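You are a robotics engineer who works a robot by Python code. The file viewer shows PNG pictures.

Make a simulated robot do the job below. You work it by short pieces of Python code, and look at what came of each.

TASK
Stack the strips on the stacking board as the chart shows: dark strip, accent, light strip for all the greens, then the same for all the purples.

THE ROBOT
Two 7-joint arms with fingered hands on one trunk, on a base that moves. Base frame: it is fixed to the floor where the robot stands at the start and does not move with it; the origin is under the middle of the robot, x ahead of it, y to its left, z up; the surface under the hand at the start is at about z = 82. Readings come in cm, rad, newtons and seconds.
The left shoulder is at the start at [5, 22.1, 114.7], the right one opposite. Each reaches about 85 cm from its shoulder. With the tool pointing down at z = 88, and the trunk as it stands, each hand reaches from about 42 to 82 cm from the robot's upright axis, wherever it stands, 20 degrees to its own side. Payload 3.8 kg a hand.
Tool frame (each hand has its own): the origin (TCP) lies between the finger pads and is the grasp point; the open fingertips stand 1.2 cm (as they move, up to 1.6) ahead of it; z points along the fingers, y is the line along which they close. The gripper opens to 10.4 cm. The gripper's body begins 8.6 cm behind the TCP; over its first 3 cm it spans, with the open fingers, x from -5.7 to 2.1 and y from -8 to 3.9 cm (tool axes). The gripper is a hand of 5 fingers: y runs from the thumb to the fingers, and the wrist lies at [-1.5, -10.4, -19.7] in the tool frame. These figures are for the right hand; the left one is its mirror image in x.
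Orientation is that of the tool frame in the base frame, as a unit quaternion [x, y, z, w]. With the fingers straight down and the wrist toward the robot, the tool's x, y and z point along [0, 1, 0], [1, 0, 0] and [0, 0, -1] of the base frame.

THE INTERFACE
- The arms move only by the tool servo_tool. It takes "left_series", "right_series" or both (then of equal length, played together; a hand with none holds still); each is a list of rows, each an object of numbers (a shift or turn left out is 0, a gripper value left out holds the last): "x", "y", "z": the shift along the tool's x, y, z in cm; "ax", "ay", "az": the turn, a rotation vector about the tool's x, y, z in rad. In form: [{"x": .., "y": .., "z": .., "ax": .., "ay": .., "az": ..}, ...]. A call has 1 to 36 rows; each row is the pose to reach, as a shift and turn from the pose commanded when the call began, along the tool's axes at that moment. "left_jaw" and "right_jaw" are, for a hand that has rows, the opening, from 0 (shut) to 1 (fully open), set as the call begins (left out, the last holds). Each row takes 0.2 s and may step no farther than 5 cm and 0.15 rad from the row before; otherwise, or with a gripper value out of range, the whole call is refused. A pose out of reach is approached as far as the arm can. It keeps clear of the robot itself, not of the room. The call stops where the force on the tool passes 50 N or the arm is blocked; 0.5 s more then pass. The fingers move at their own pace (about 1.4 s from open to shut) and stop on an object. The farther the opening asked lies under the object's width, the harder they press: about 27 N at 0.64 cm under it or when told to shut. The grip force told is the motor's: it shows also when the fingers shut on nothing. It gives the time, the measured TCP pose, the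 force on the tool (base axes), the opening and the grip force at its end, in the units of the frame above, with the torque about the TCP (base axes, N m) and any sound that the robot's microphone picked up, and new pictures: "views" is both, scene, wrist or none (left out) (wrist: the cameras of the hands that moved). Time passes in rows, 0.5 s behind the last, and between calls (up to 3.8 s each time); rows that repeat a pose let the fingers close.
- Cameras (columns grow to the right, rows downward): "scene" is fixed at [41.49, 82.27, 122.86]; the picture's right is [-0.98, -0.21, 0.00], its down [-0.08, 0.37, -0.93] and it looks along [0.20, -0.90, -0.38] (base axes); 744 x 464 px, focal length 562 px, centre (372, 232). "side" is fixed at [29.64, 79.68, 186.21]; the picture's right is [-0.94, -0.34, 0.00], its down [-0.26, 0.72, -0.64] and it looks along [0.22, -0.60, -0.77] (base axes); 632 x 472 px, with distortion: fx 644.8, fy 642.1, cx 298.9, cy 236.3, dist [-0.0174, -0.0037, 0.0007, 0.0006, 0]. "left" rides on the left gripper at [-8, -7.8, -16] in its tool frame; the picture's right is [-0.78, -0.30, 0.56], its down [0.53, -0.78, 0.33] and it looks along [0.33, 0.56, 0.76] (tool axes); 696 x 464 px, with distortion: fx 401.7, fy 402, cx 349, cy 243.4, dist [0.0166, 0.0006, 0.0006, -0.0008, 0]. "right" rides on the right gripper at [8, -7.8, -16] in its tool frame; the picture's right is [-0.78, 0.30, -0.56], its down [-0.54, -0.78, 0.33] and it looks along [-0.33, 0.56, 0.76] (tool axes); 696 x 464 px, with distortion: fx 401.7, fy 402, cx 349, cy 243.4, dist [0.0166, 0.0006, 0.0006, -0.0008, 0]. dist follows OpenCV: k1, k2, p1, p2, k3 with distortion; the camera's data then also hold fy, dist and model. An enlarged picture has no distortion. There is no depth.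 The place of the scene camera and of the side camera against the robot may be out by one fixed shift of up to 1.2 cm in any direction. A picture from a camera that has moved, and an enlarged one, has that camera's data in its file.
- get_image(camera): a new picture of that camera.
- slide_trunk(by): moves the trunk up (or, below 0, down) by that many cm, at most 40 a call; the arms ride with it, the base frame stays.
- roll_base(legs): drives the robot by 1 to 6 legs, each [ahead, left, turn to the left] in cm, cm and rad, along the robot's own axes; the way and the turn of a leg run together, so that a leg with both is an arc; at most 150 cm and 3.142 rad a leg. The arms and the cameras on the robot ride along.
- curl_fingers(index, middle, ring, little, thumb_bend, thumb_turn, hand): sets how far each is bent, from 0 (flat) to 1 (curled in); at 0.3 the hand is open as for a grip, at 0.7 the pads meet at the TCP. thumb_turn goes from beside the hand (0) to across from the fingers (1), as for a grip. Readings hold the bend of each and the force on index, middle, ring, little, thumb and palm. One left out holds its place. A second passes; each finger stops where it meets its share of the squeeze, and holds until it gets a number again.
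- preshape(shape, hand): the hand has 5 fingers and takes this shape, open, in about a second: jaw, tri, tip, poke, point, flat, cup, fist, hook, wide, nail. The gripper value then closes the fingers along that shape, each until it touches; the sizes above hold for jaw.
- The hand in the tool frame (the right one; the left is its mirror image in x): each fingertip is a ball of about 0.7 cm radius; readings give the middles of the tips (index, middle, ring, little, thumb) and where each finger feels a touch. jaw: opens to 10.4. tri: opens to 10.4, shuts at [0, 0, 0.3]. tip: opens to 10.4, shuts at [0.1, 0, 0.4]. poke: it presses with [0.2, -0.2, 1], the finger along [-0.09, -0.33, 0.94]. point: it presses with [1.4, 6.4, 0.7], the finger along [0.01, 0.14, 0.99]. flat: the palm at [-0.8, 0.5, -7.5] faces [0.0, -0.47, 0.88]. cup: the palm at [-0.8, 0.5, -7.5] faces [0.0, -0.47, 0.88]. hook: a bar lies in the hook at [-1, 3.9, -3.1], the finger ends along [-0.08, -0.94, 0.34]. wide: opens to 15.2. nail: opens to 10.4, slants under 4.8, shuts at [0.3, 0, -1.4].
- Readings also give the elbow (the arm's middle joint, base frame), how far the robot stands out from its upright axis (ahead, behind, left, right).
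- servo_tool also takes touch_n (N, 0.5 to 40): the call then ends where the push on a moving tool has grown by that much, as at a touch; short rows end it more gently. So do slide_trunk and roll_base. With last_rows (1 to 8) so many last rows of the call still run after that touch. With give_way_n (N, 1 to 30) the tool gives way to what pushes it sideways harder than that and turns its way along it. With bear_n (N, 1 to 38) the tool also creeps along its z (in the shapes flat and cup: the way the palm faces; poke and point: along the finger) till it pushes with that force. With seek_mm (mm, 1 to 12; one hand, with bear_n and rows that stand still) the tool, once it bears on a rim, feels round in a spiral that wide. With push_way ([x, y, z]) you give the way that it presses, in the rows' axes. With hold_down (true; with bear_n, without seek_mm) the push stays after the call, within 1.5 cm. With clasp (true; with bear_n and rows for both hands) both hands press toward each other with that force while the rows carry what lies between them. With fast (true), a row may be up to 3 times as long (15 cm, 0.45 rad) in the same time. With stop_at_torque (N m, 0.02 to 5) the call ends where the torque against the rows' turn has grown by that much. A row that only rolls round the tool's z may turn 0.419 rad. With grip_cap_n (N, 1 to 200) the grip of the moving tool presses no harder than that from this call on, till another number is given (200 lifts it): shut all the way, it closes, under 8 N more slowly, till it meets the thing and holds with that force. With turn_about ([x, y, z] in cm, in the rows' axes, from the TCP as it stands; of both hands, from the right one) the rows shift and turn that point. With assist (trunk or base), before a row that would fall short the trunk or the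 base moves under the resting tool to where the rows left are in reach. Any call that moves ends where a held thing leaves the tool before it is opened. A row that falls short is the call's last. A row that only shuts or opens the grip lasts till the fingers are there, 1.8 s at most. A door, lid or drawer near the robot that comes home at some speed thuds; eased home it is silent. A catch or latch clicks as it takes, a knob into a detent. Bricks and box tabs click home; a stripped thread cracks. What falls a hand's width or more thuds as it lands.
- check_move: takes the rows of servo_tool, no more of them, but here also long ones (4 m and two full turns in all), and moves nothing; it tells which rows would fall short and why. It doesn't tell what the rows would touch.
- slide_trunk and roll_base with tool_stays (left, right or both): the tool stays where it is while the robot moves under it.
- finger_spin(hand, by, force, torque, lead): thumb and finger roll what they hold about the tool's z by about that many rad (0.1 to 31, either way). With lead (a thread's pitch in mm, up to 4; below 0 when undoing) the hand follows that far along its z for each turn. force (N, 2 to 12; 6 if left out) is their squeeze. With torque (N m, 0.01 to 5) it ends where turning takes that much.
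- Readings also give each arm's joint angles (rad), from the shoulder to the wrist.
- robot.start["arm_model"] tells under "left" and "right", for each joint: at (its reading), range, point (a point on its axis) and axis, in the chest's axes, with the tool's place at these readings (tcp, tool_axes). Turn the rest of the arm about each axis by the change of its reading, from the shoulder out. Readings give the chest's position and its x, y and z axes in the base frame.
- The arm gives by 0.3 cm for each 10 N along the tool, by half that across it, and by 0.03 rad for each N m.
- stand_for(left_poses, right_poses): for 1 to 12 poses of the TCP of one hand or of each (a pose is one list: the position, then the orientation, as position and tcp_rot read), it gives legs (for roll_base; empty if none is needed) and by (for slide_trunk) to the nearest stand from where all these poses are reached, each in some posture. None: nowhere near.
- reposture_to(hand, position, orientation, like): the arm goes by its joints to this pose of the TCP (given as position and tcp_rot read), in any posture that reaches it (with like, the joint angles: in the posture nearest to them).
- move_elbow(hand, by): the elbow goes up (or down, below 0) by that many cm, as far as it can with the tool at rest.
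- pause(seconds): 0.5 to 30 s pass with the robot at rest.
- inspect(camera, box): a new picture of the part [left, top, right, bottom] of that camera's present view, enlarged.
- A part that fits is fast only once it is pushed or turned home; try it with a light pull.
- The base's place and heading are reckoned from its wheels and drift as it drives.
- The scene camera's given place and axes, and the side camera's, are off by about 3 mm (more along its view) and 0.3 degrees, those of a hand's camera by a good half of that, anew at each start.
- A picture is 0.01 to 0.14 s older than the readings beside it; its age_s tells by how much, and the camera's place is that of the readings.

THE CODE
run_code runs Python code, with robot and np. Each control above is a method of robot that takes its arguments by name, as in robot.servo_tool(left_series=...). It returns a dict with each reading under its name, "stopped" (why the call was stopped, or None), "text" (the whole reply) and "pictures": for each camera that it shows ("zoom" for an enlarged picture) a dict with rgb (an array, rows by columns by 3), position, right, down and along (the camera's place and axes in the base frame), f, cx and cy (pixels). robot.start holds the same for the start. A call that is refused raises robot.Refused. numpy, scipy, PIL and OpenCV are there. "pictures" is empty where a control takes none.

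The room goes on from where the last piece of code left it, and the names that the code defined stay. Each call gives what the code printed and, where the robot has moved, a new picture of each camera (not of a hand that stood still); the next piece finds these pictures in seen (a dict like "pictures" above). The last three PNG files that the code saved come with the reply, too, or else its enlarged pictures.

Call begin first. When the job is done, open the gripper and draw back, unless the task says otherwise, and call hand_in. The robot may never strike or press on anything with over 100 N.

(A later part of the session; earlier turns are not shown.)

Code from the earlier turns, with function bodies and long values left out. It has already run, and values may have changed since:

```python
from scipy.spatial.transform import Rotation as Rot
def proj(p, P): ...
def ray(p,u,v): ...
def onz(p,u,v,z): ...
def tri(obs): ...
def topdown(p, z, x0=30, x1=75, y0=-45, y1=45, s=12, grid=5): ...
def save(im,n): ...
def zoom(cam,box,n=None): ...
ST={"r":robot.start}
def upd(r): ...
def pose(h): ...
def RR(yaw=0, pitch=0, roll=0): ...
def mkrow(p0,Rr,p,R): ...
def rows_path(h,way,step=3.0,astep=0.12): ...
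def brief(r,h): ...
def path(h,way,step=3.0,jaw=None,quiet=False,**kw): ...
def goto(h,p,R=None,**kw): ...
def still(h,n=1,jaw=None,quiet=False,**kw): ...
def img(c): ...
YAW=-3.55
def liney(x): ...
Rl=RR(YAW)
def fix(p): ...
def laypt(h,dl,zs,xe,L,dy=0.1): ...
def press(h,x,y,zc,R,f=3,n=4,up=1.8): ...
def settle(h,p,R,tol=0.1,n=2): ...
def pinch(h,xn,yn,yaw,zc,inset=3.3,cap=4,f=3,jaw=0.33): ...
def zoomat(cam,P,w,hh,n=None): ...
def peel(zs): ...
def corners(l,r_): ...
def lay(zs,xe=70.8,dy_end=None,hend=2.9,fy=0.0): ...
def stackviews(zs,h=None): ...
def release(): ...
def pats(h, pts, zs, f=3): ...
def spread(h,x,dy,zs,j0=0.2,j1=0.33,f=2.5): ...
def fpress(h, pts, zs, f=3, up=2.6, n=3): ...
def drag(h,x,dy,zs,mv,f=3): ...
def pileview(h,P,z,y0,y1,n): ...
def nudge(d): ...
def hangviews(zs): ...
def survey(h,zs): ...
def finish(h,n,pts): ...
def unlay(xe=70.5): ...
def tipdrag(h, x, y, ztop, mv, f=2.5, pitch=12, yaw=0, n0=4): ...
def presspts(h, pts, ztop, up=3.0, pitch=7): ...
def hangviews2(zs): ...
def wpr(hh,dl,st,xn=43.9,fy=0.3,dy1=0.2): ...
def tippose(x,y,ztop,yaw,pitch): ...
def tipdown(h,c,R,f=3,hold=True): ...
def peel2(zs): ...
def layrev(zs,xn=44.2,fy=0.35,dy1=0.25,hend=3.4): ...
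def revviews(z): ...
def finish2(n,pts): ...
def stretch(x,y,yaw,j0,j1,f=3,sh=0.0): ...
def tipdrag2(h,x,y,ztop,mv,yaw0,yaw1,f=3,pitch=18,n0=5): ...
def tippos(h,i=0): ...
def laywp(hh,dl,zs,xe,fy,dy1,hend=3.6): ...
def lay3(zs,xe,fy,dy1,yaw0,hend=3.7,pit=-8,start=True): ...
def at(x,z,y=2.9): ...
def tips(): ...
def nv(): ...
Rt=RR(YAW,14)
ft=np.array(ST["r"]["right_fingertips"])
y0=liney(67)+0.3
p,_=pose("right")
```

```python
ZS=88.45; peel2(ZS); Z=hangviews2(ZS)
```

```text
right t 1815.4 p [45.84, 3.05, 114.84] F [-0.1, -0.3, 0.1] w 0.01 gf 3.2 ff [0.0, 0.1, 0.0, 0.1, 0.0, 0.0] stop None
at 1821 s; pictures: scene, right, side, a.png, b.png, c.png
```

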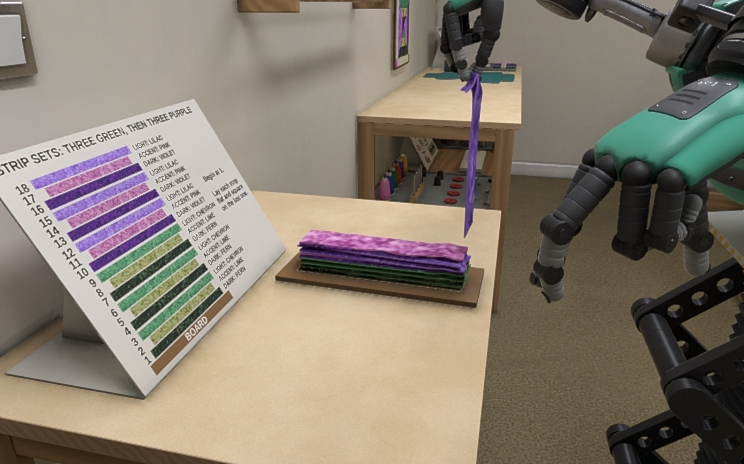

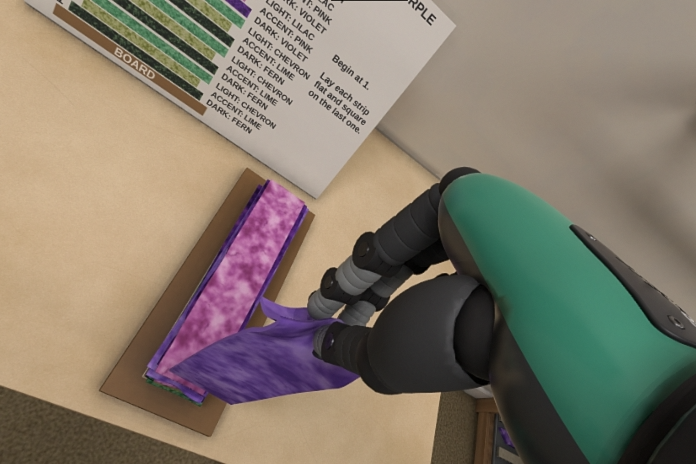

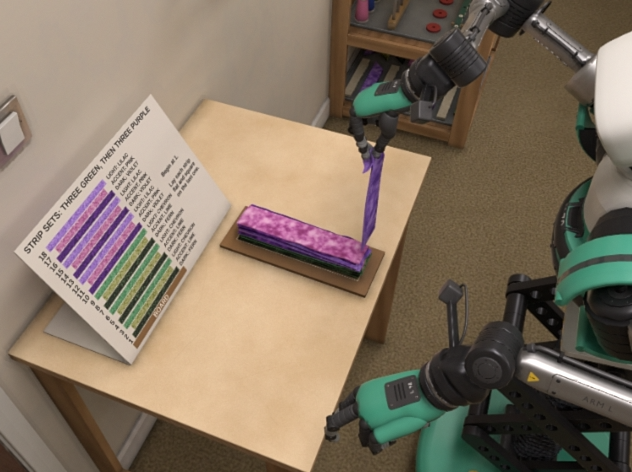

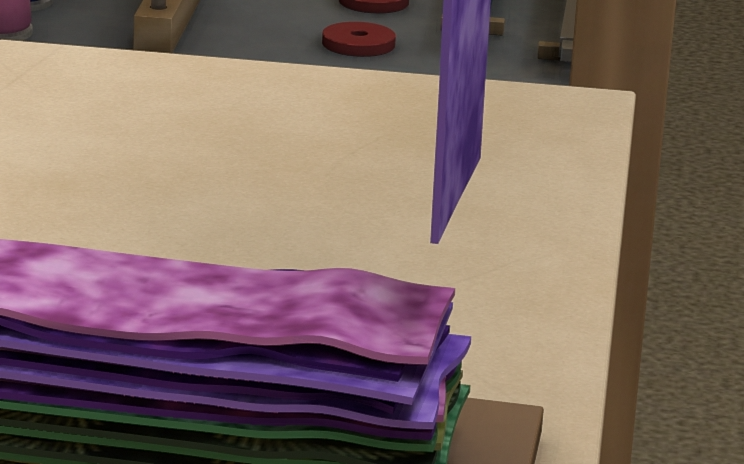

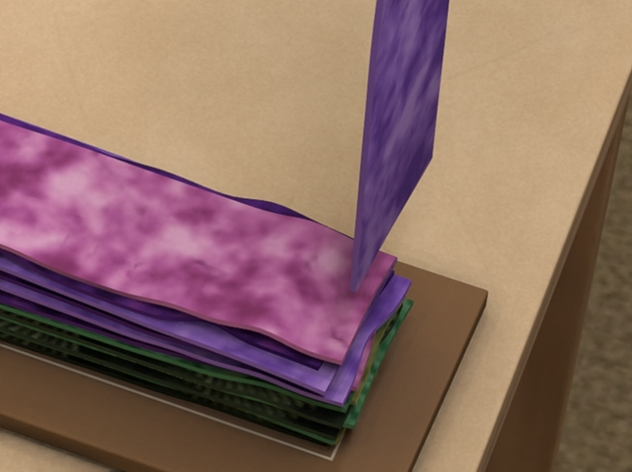

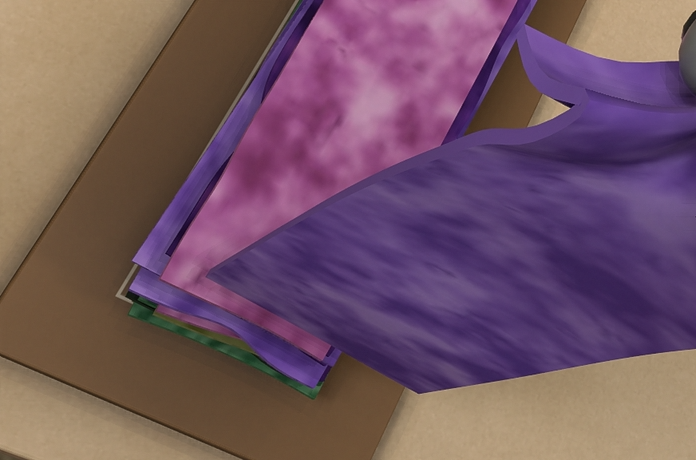

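```python
print("pink near corners")
print(tri([(Z["a"],428,357),(Z["b"],343,361),(Z["c"],161,279)]))
print(tri([(Z["a"],455,289),(Z["b"],396,257),(Z["c"],323,360)]))
corners([(435,242),(354,292),(208,274)],[(480,158),(432,158),(419,391)])
```

```text
pink near corners
(array([44.63,  5.96, 88.45]), [array([ 2.5, -3.2]), array([-5.7,  3.3]), array([1.8, 4.6])])
(array([44.21,  0.99, 88.35]), [array([ 2. , -2.6]), array([-5.1,  3.2]), array([1.9, 4.1])])
[44.67  5.41 91.56] [array([ 2.6, -2.2]), array([-6.2,  1.9]), array([0.7, 5.2])]
[43.84 -0.93 91.64] [array([ 1.7, -2.2]), array([-6.5,  2.3]), array([0.9, 6.6])]
mid-tcp [ -1.47  -0.78 -23.1 ] yaw -7.5 width 6.39
at 1821 s; pictures: none, as the robot has not moved
```

```python
layrev(88.4,xn=44.0,fy=0.15,dy1=0.45); Z=revviews(88.65)
```

```text
right t 1836.0 p [64.27, 1.92, 92.67] F [0.0, 1.4, 0.1] w 0.01 gf 2.9 ff [0.0, 0.0, 0.0, 0.0, 0.0, 0.0] stop None
at 1836 s; pictures: scene, right, side, a.png, b.png, c.png
```

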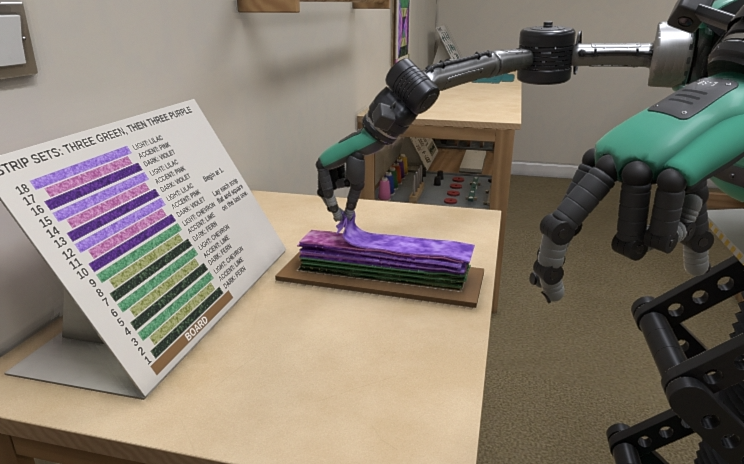

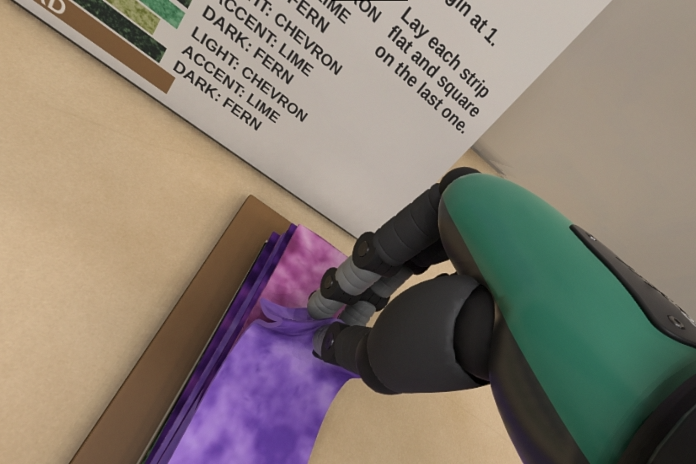

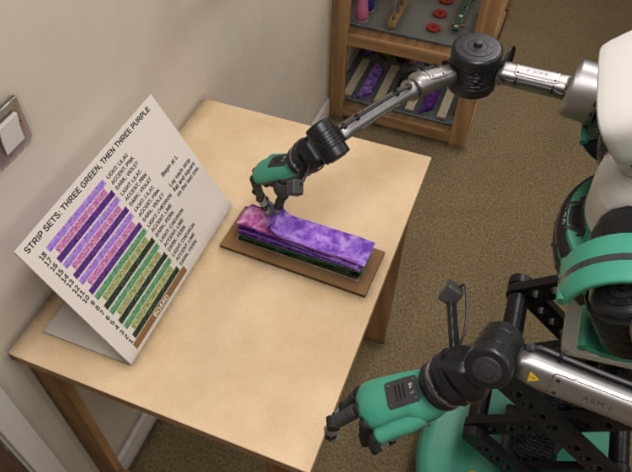

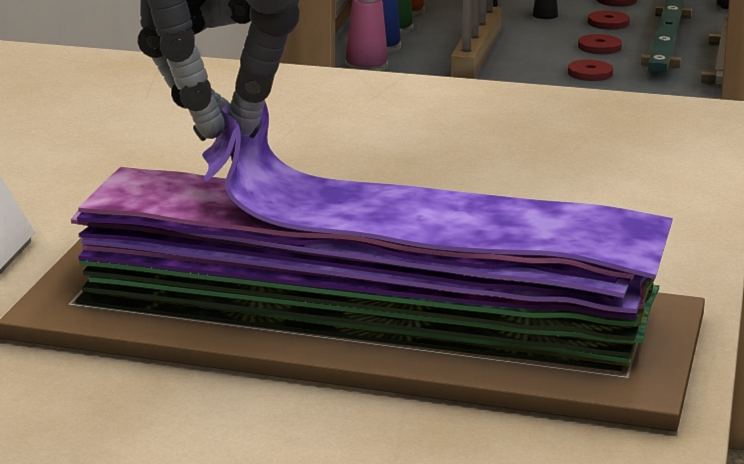

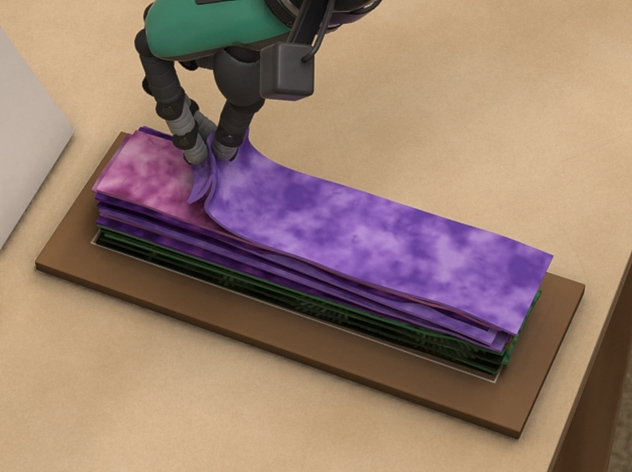

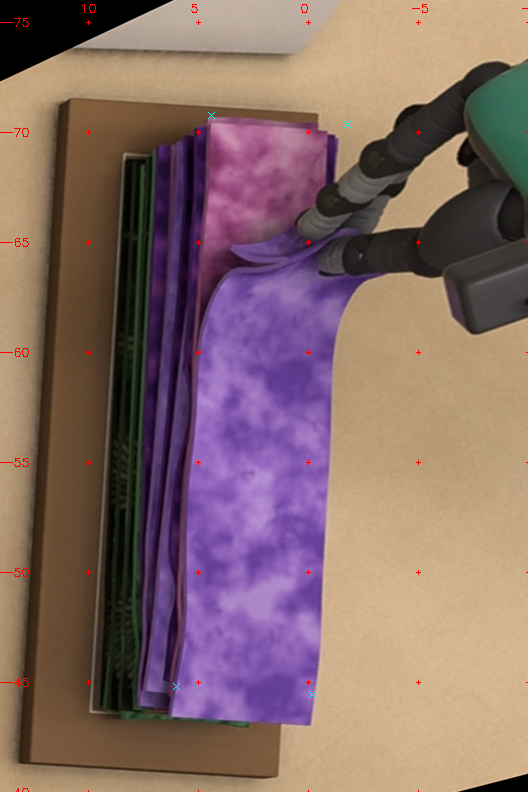

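```python
nudge((2.0,0.15,0)); Z=revviews(88.65)
```

```text
right t 1840.8 p [66.27, 2.19, 92.55] F [-0.2, -0.9, 0.0] w 0.01 gf 2.7 ff [0.1, 0.0, 0.1, 0.0, 0.1, 0.0] stop None
at 1841 s; pictures: scene, right, side, a.png, b.png, c.png
```

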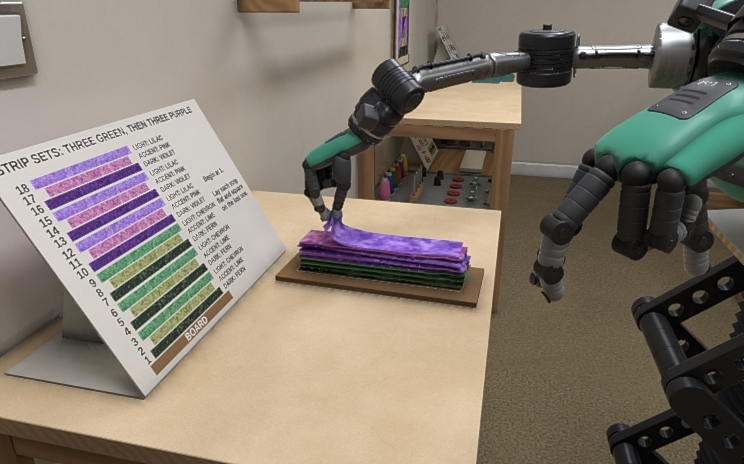

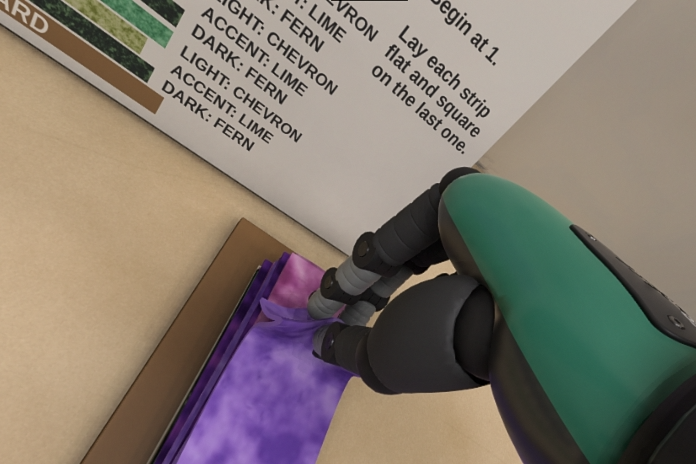

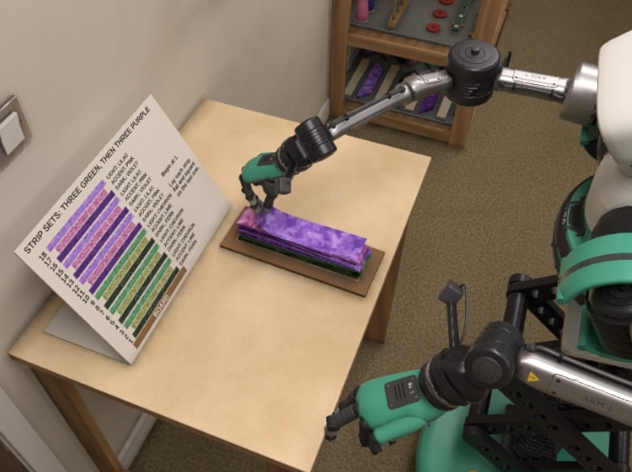

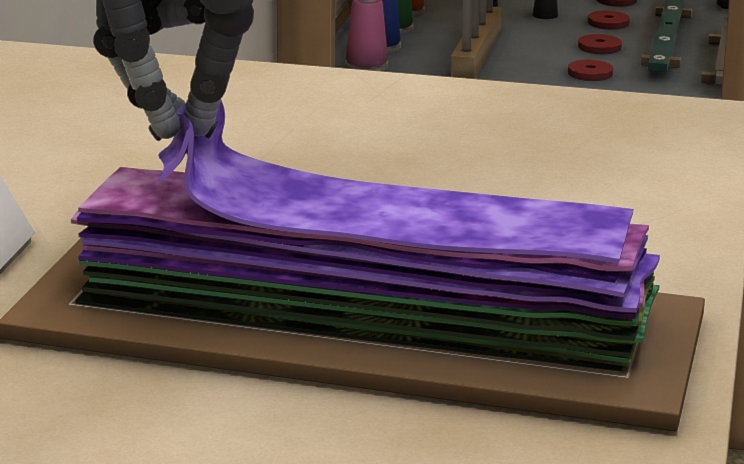

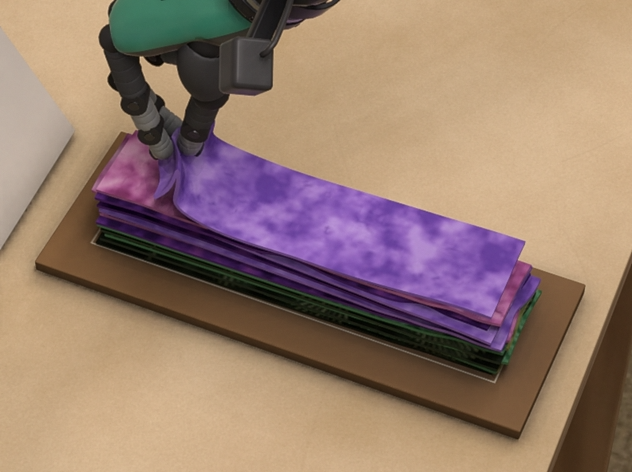

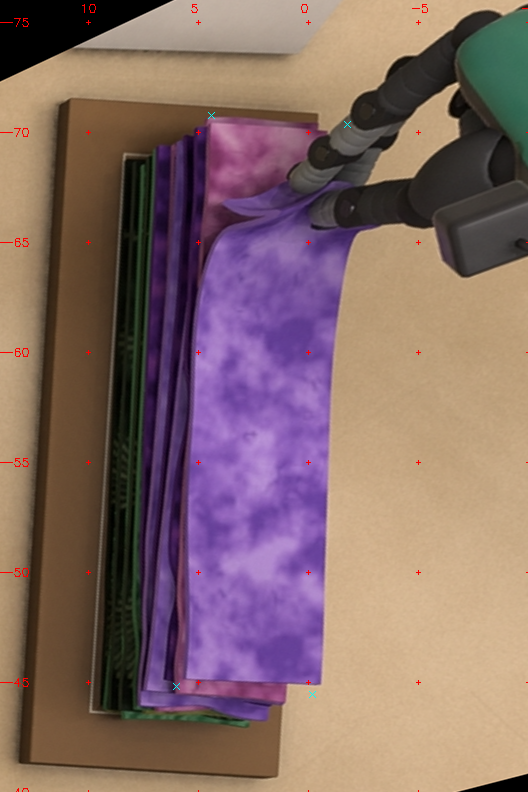

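```python
p,R=pose("right"); goto("right",p+[-1.3,-0.1,-0.1],Rot.from_euler("z",-4,degrees=True)*R,step=0.2); Z=revviews(88.8)
```

```text
right t 1844.8 p [65.06, 1.91, 92.62] F [0.1, -0.3, -0.3] w 0.01 gf 2.5 ff [0.0, 0.0, 0.0, 0.1, 0.0, 0.1] stop None
at 1845 s; pictures: scene, right, side, a.png, b.png, c.png
```

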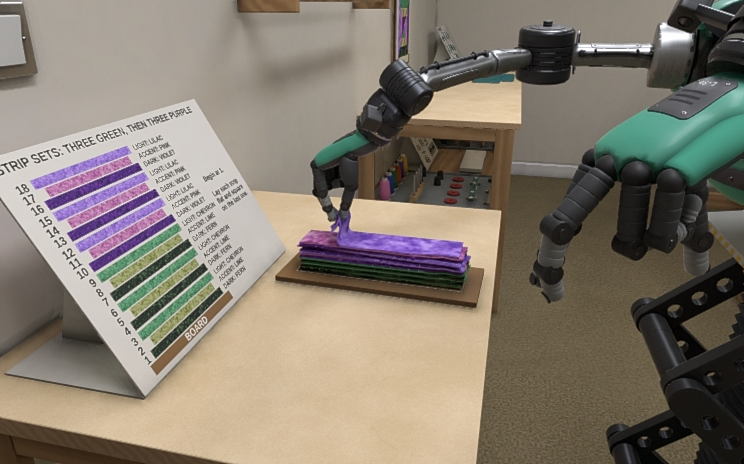

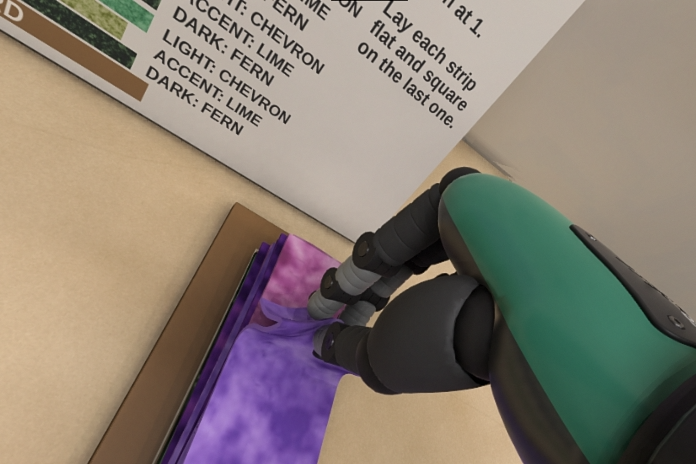

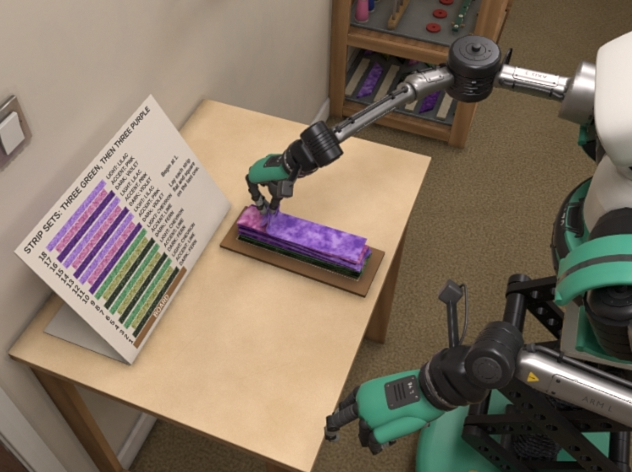

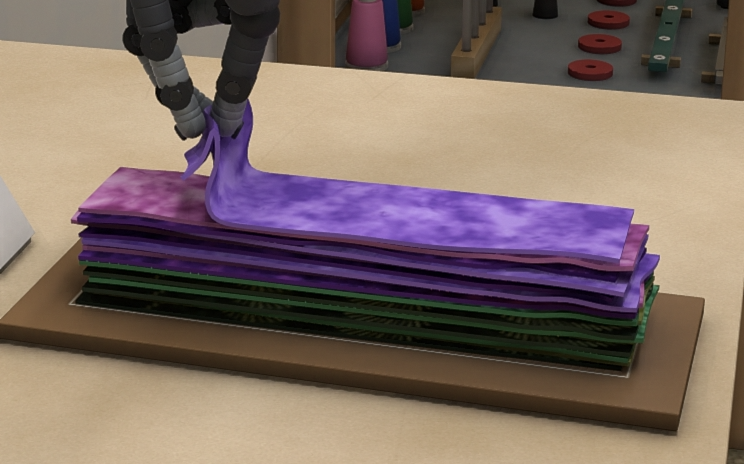

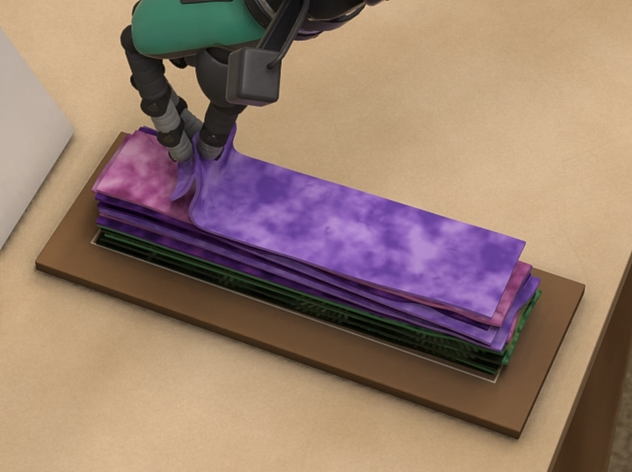

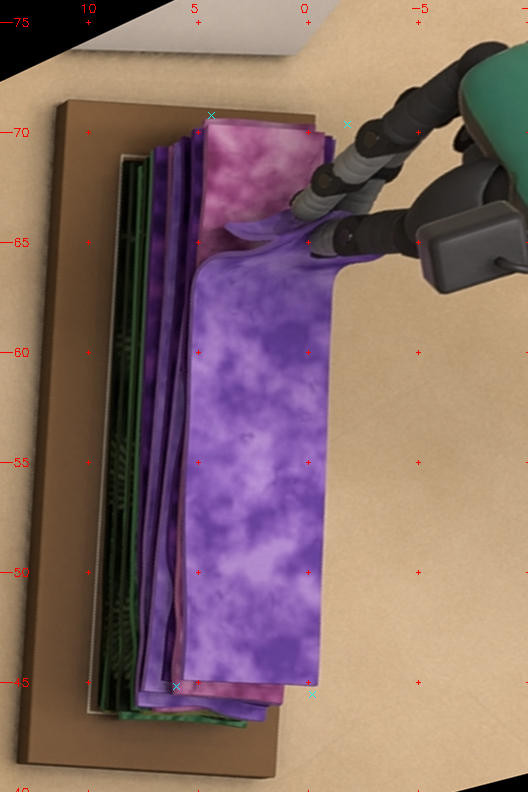

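```python
p,R=pose("right"); goto("right",p+[0.45,-0.1,-0.15],Rot.from_euler("y",-20,degrees=True)*Rot.from_euler("z",2,degrees=True)*R,step=0.2)
zoomat("scene",(62,2,89),150,95,"a.png"); zoomat("side",(57,2,87),190,140,"b.png")
```

```text
right t 1848.3 p [65.48, 1.78, 92.5] F [-0.3, 0.1, -0.9] w 0.01 gf 2.6 ff [0.0, 0.0, 0.1, 0.0, 0.0, 0.0] stop None
at 1849 s; pictures: scene, right, side, a.png, b.png
```

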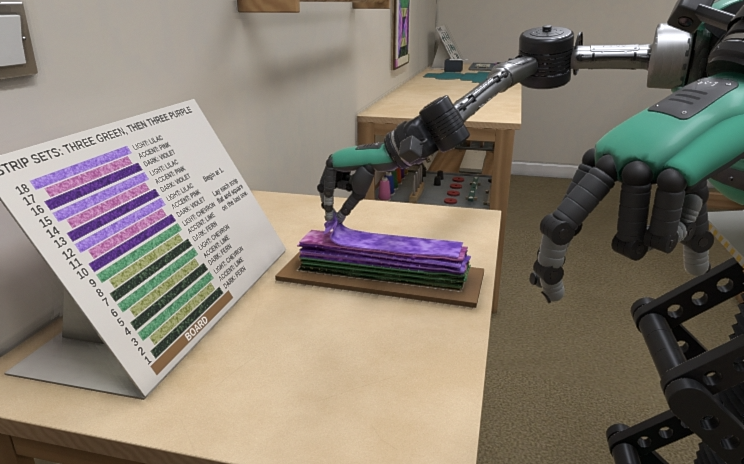

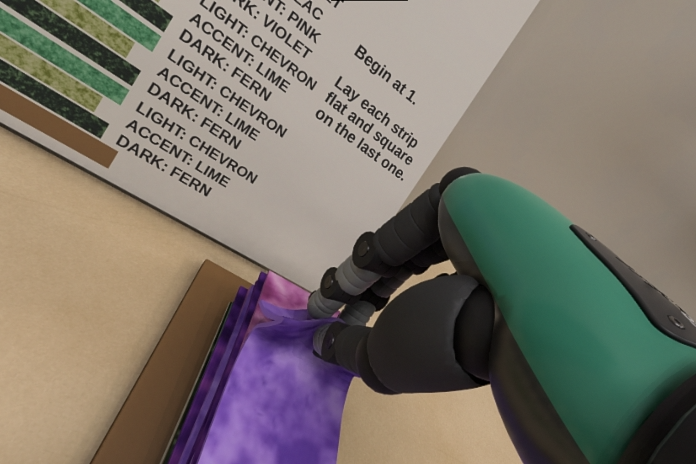

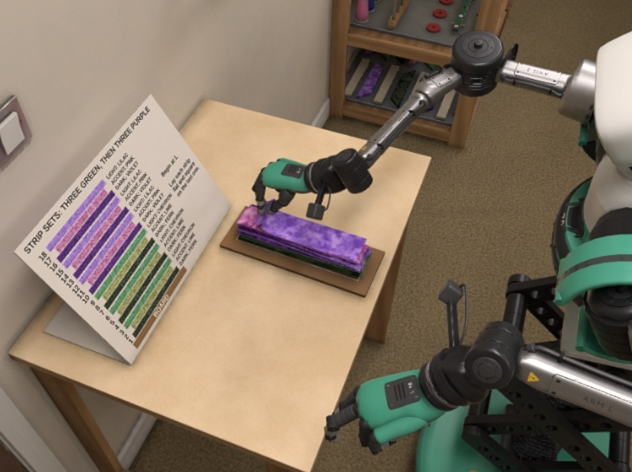

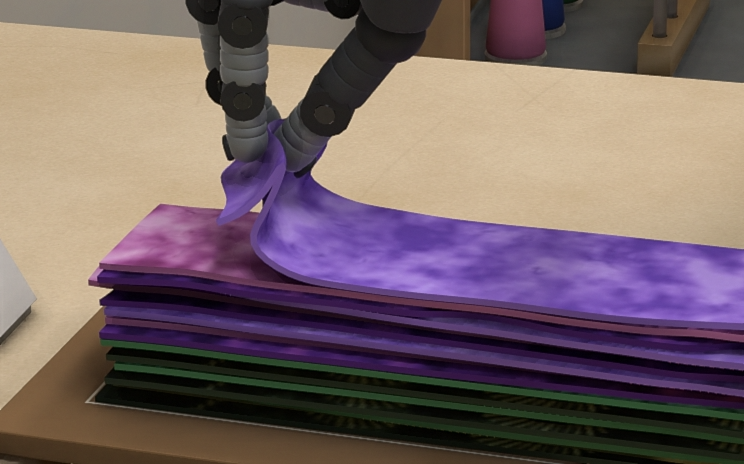

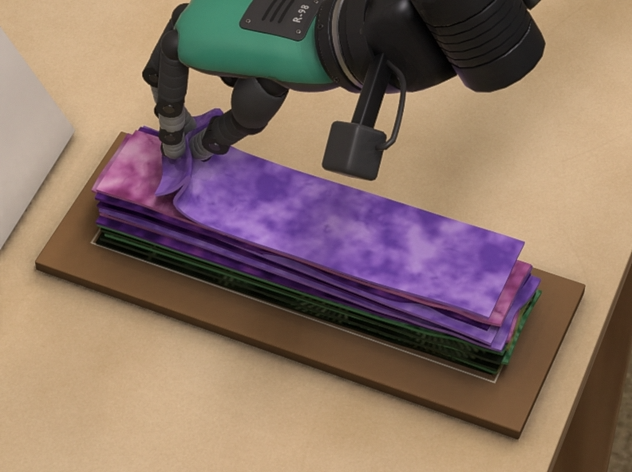

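```python
release(); Z=revviews(88.75)
```

```text
right t 1852.6 p [65.48, 1.79, 92.52] F [0.4, -0.9, 0.3] w 3.35 gf 0.2 ff [0.0, 0.0, 0.0, 0.0, 0.1, 0.1] stop None
at 1854 s; pictures: scene, right, side, a.png, b.png, c.png
```

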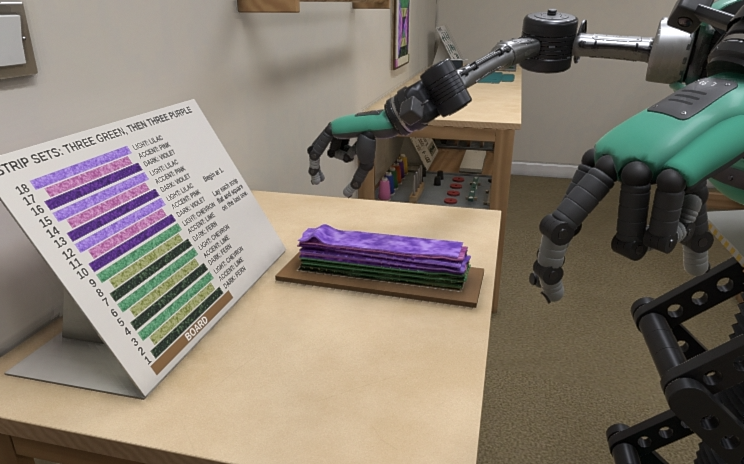

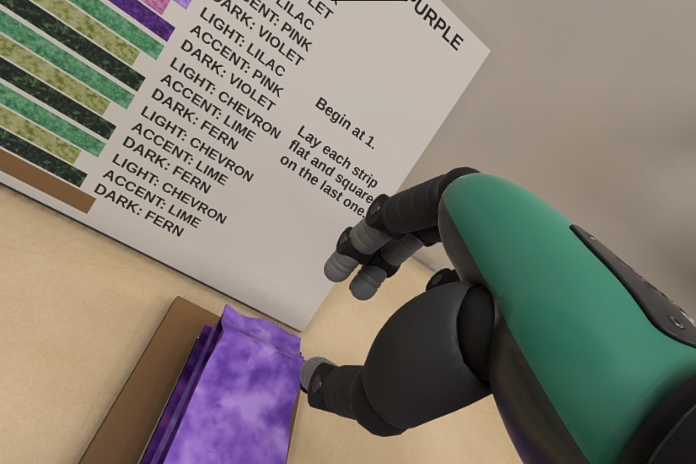

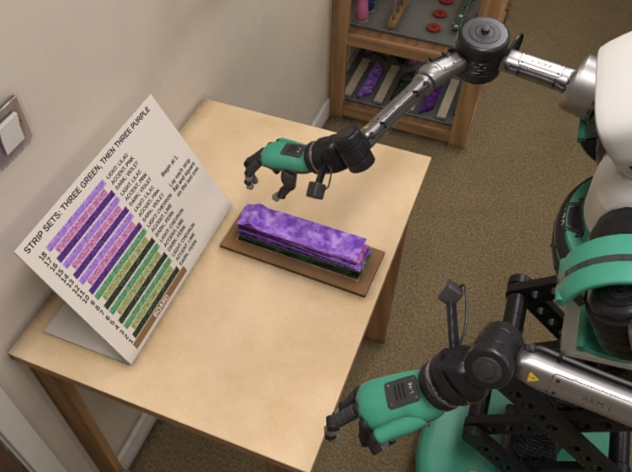

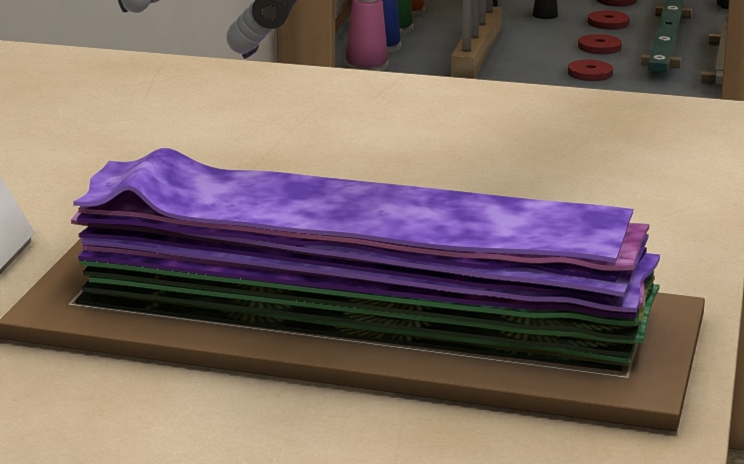

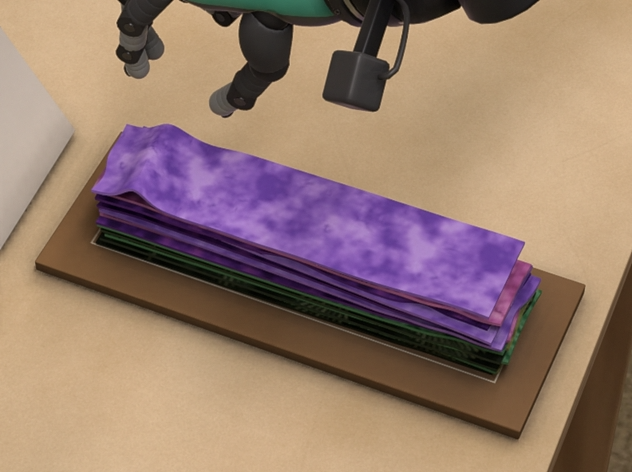

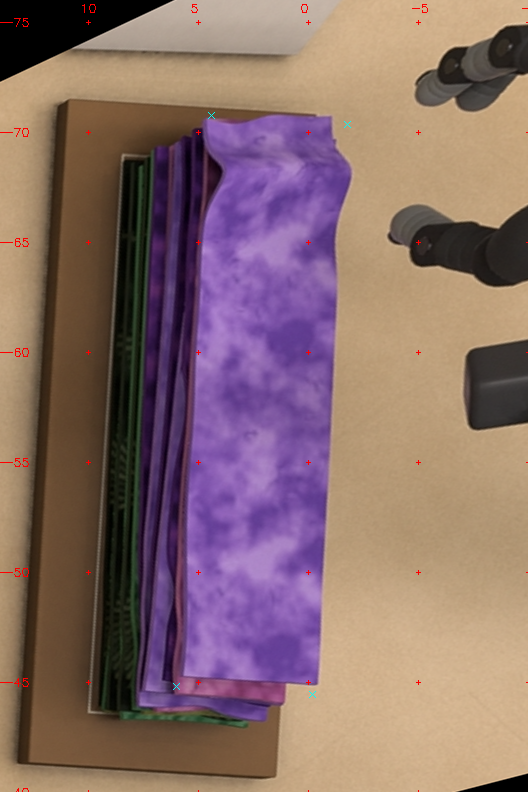

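```python
Rt=RR(YAW,10)
goto("right",(55,2.5,99),Rt,jaw=1.0,quiet=True); goto("right",(42,2.8,96),Rt,quiet=True); still("right",3,quiet=True)
ft=np.array(ST["r"]["right_fingertips"]); T=(ft[0]+ft[1])/2
y0=2.75
path("right",[(at(47.6,91.5,y0),Rt,1.5),(at(47.6,89.2,y0),Rt,0.4)],quiet=True); tips()
path("right",[(at(46.85,89.2,y0+0.55),Rt,0.15)]); tips()
path("right",[(at(46.85,94,y0+0.55),Rt,0.7)],quiet=True)
zc=survey("right",88.8)
```

```text
tips [47.67  3.48 89.21] [47.57  1.83 89.1 ]
right t 1863.5 p [41.18, 3.63, 90.52] F [-0.4, 2.0, 0.1] w 9.71 gf 0.0 ff [0.0, 0.0, 0.0, 0.1, 0.0, 0.1] stop None
tips [46.88  4.14 89.25] [46.82  2.42 89.22]
at 1868 s; pictures: scene, right, side, b.png, a.png
```

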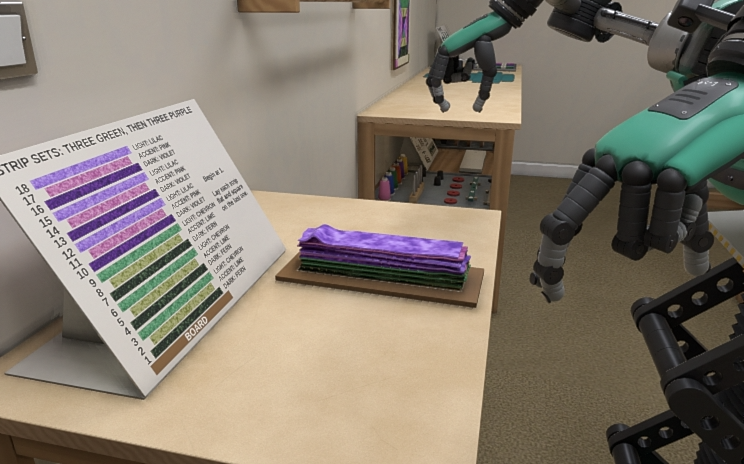

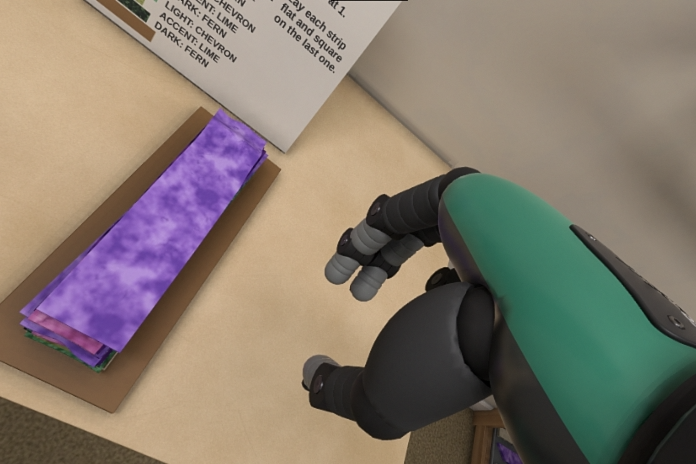

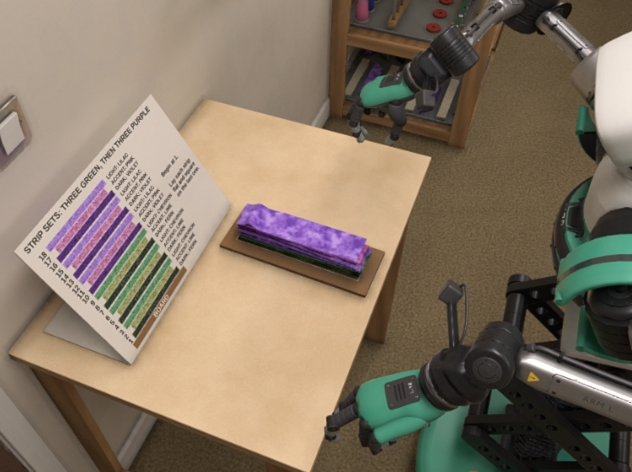

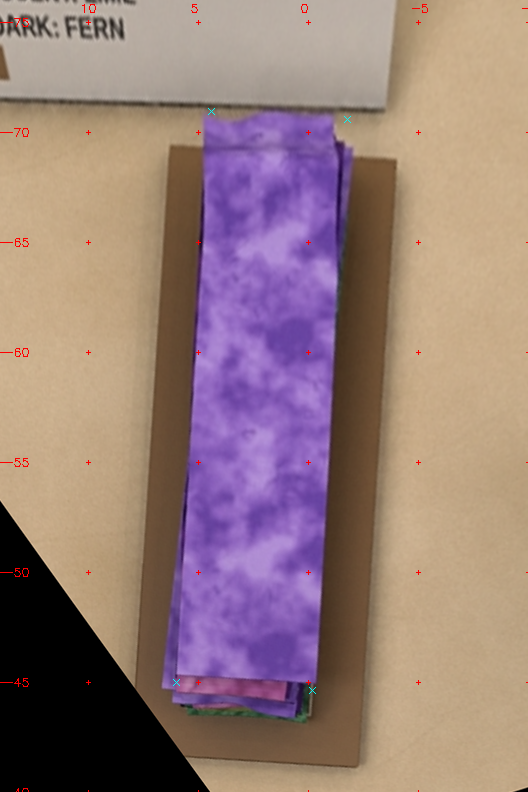

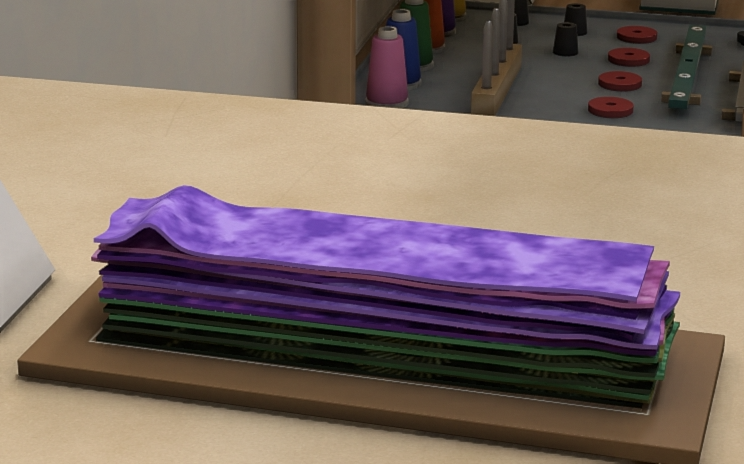

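```python
goto("right",(42,2.8,96),Rt,jaw=1.0,quiet=True); still("right",3,quiet=True)
y0=2.7
path("right",[(at(48.6,91.5,y0),Rt,1.5),(at(48.6,88.8,y0),Rt,0.4)],quiet=True); tips()
path("right",[(at(47.6,88.8,y0+0.25),Rt,0.15)]); tips()
path("right",[(at(47.6,94,y0+0.25),Rt,0.7)],quiet=True)
zc=survey("right",88.8)
Z={}
Z["a"]=fix(zoomat("scene",(47,2.5,88),90,60,"a.png"))
Z["b"]=fix(zoomat("side",(47,2.5,88),80,60,"c.png"))
```

```text
tips [48.56  3.46 88.9 ] [48.52  1.61 88.82]
right t 1876.7 p [41.79, 3.25, 90.19] F [0.9, 0.5, 0.1] w 9.84 gf 0.1 ff [0.0, 0.0, 0.1, 0.1, 0.0, 0.0] stop None
tips [47.49  3.81 88.84] [47.45  1.96 88.78]
at 1882 s; pictures: scene, side, b.png, a.png, c.png
```

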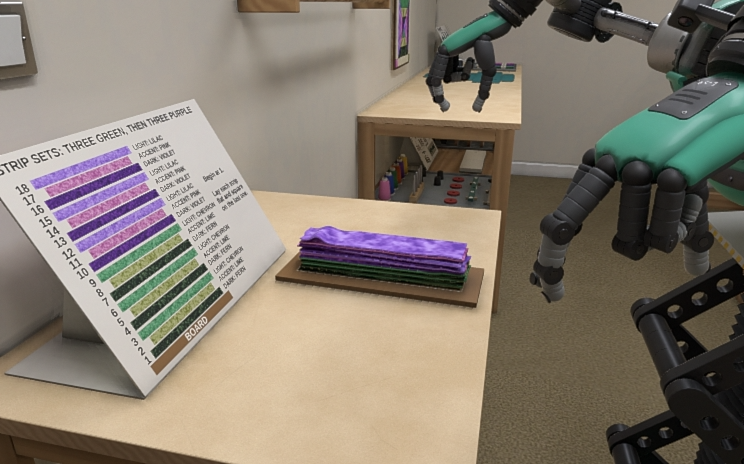

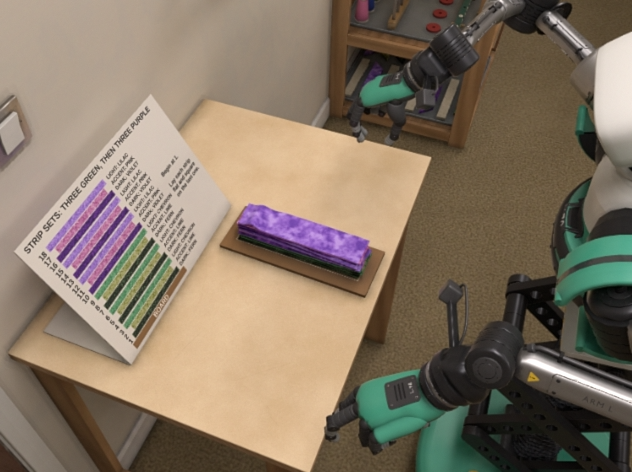

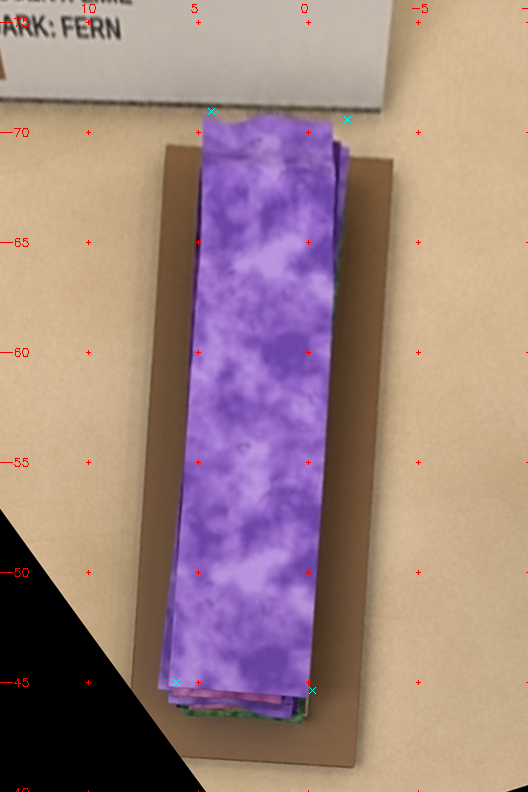

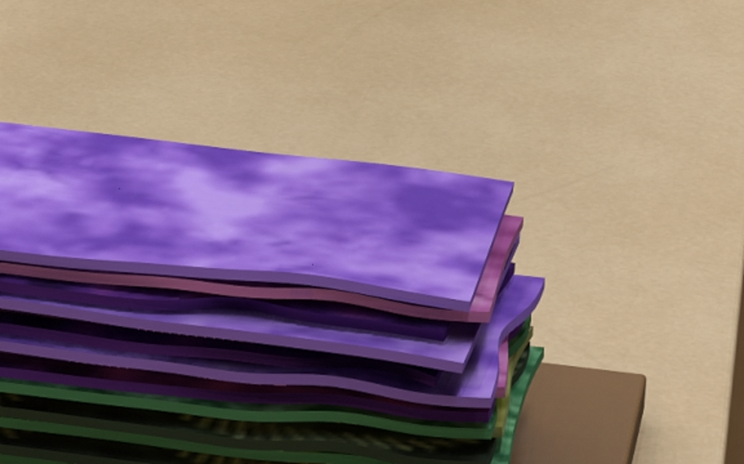

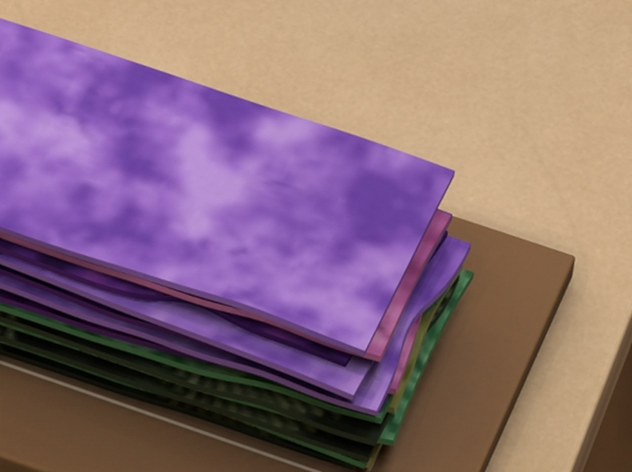

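```python
finish2(18,[(67.8,0.3),(67.9,1.7),(67.7,-1.1),(69.6,0.4)])
```

```text
right t 1890.2 p [62.03, 1.99, 89.62] F [-0.7, -0.3, 1.8] w 9.87 gf 0.0 ff [0.0, 0.0, 0.0, 0.0, 0.0, 0.0] stop None
right t 1894.8 p [62.34, 3.36, 89.97] F [-0.6, 0.9, 3.3] w 9.6 gf 0.0 ff [0.1, 0.0, 0.0, 0.0, 0.0, 0.0] stop None
right t 1899.9 p [62.26, 0.5, 89.76] F [1.0, -1.3, 1.4] w 9.53 gf 0.0 ff [0.0, 0.0, 0.0, 0.0, 0.0, 0.1] stop None
right t 1905.1 p [64.05, 1.8, 89.64] F [0.9, 0.7, 0.5] w 9.86 gf 0.1 ff [0.1, 0.0, 0.0, 0.1, 0.1, 0.0] stop None
at 1911 s; pictures: scene, side, b.png, a.png, c.png
```

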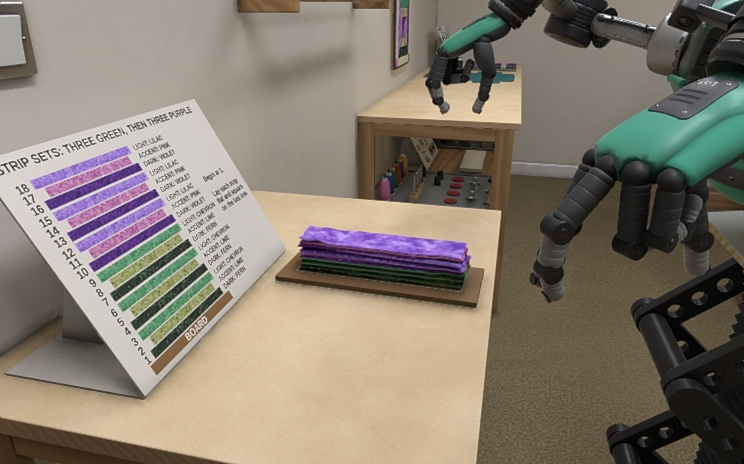

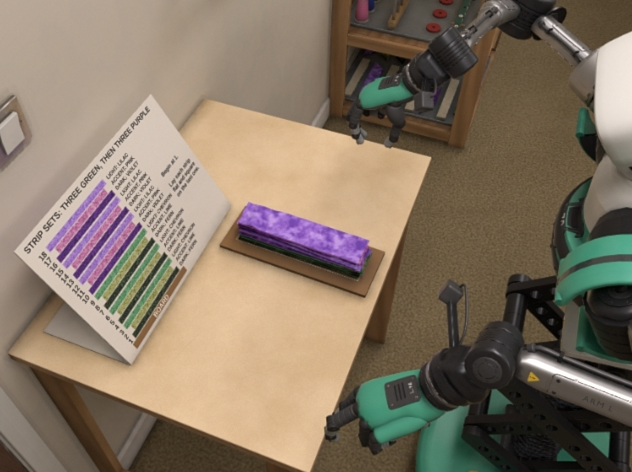

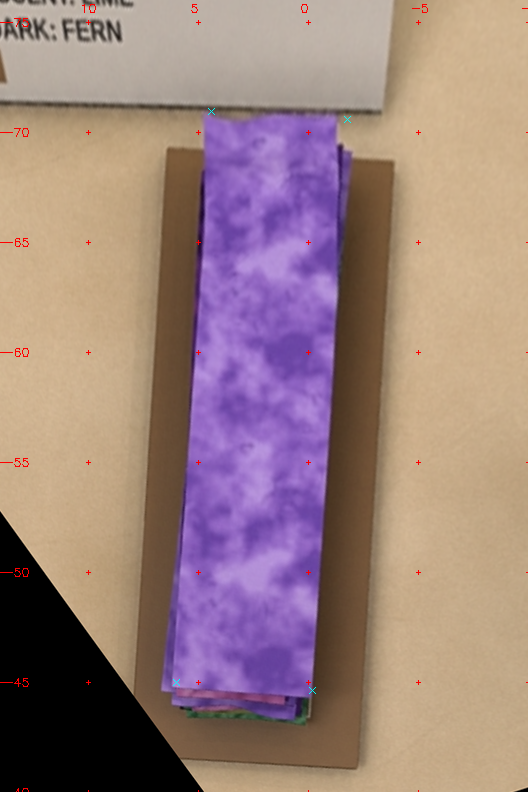

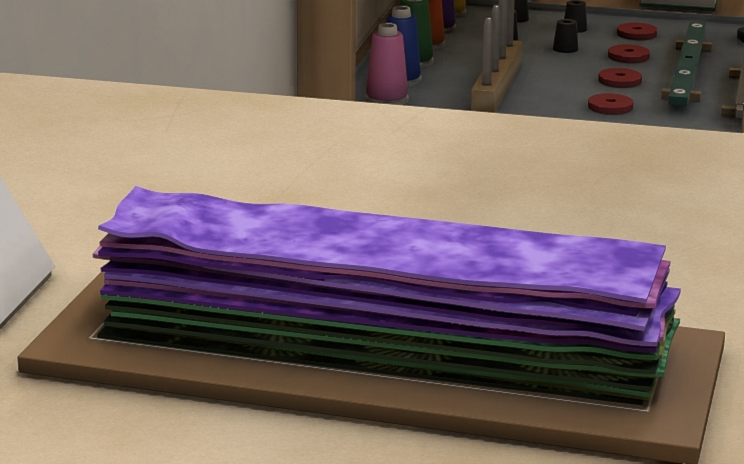

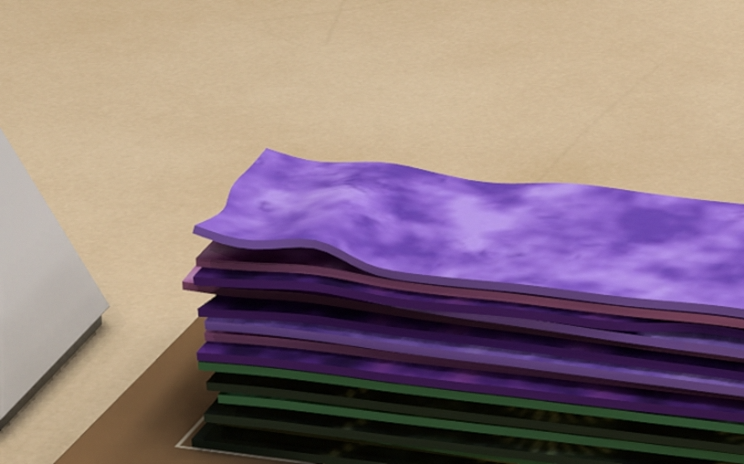

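```python
finish2(18,[(69.7,1.8),(69.7,-1.1),(67.3,1.8),(67.0,-1.2)])
```

```text
right t 1919.1 p [64.13, 3.24, 89.41] F [0.1, 1.9, 1.5] w 9.91 gf 0.2 ff [0.0, 0.0, 0.0, 0.0, 0.0, 0.1] stop None
right t 1924.4 p [63.97, 0.4, 89.18] F [1.2, -0.5, 0.7] w 9.61 gf 0.1 ff [0.1, 0.0, 0.0, 0.0, 0.0, 0.0] stop None
right t 1929.6 p [61.74, 3.32, 89.67] F [0.0, 0.6, 2.9] w 9.82 gf 0.1 ff [0.1, 0.0, 0.0, 0.0, 0.0, 0.0] stop None
right t 1934.7 p [61.24, 0.54, 89.58] F [0.5, -1.0, 1.9] w 9.62 gf 0.0 ff [0.1, 0.0, 0.1, 0.1, 0.0, 0.1] stop None
at 1940 s; pictures: scene, side, b.png, a.png, c.png
```

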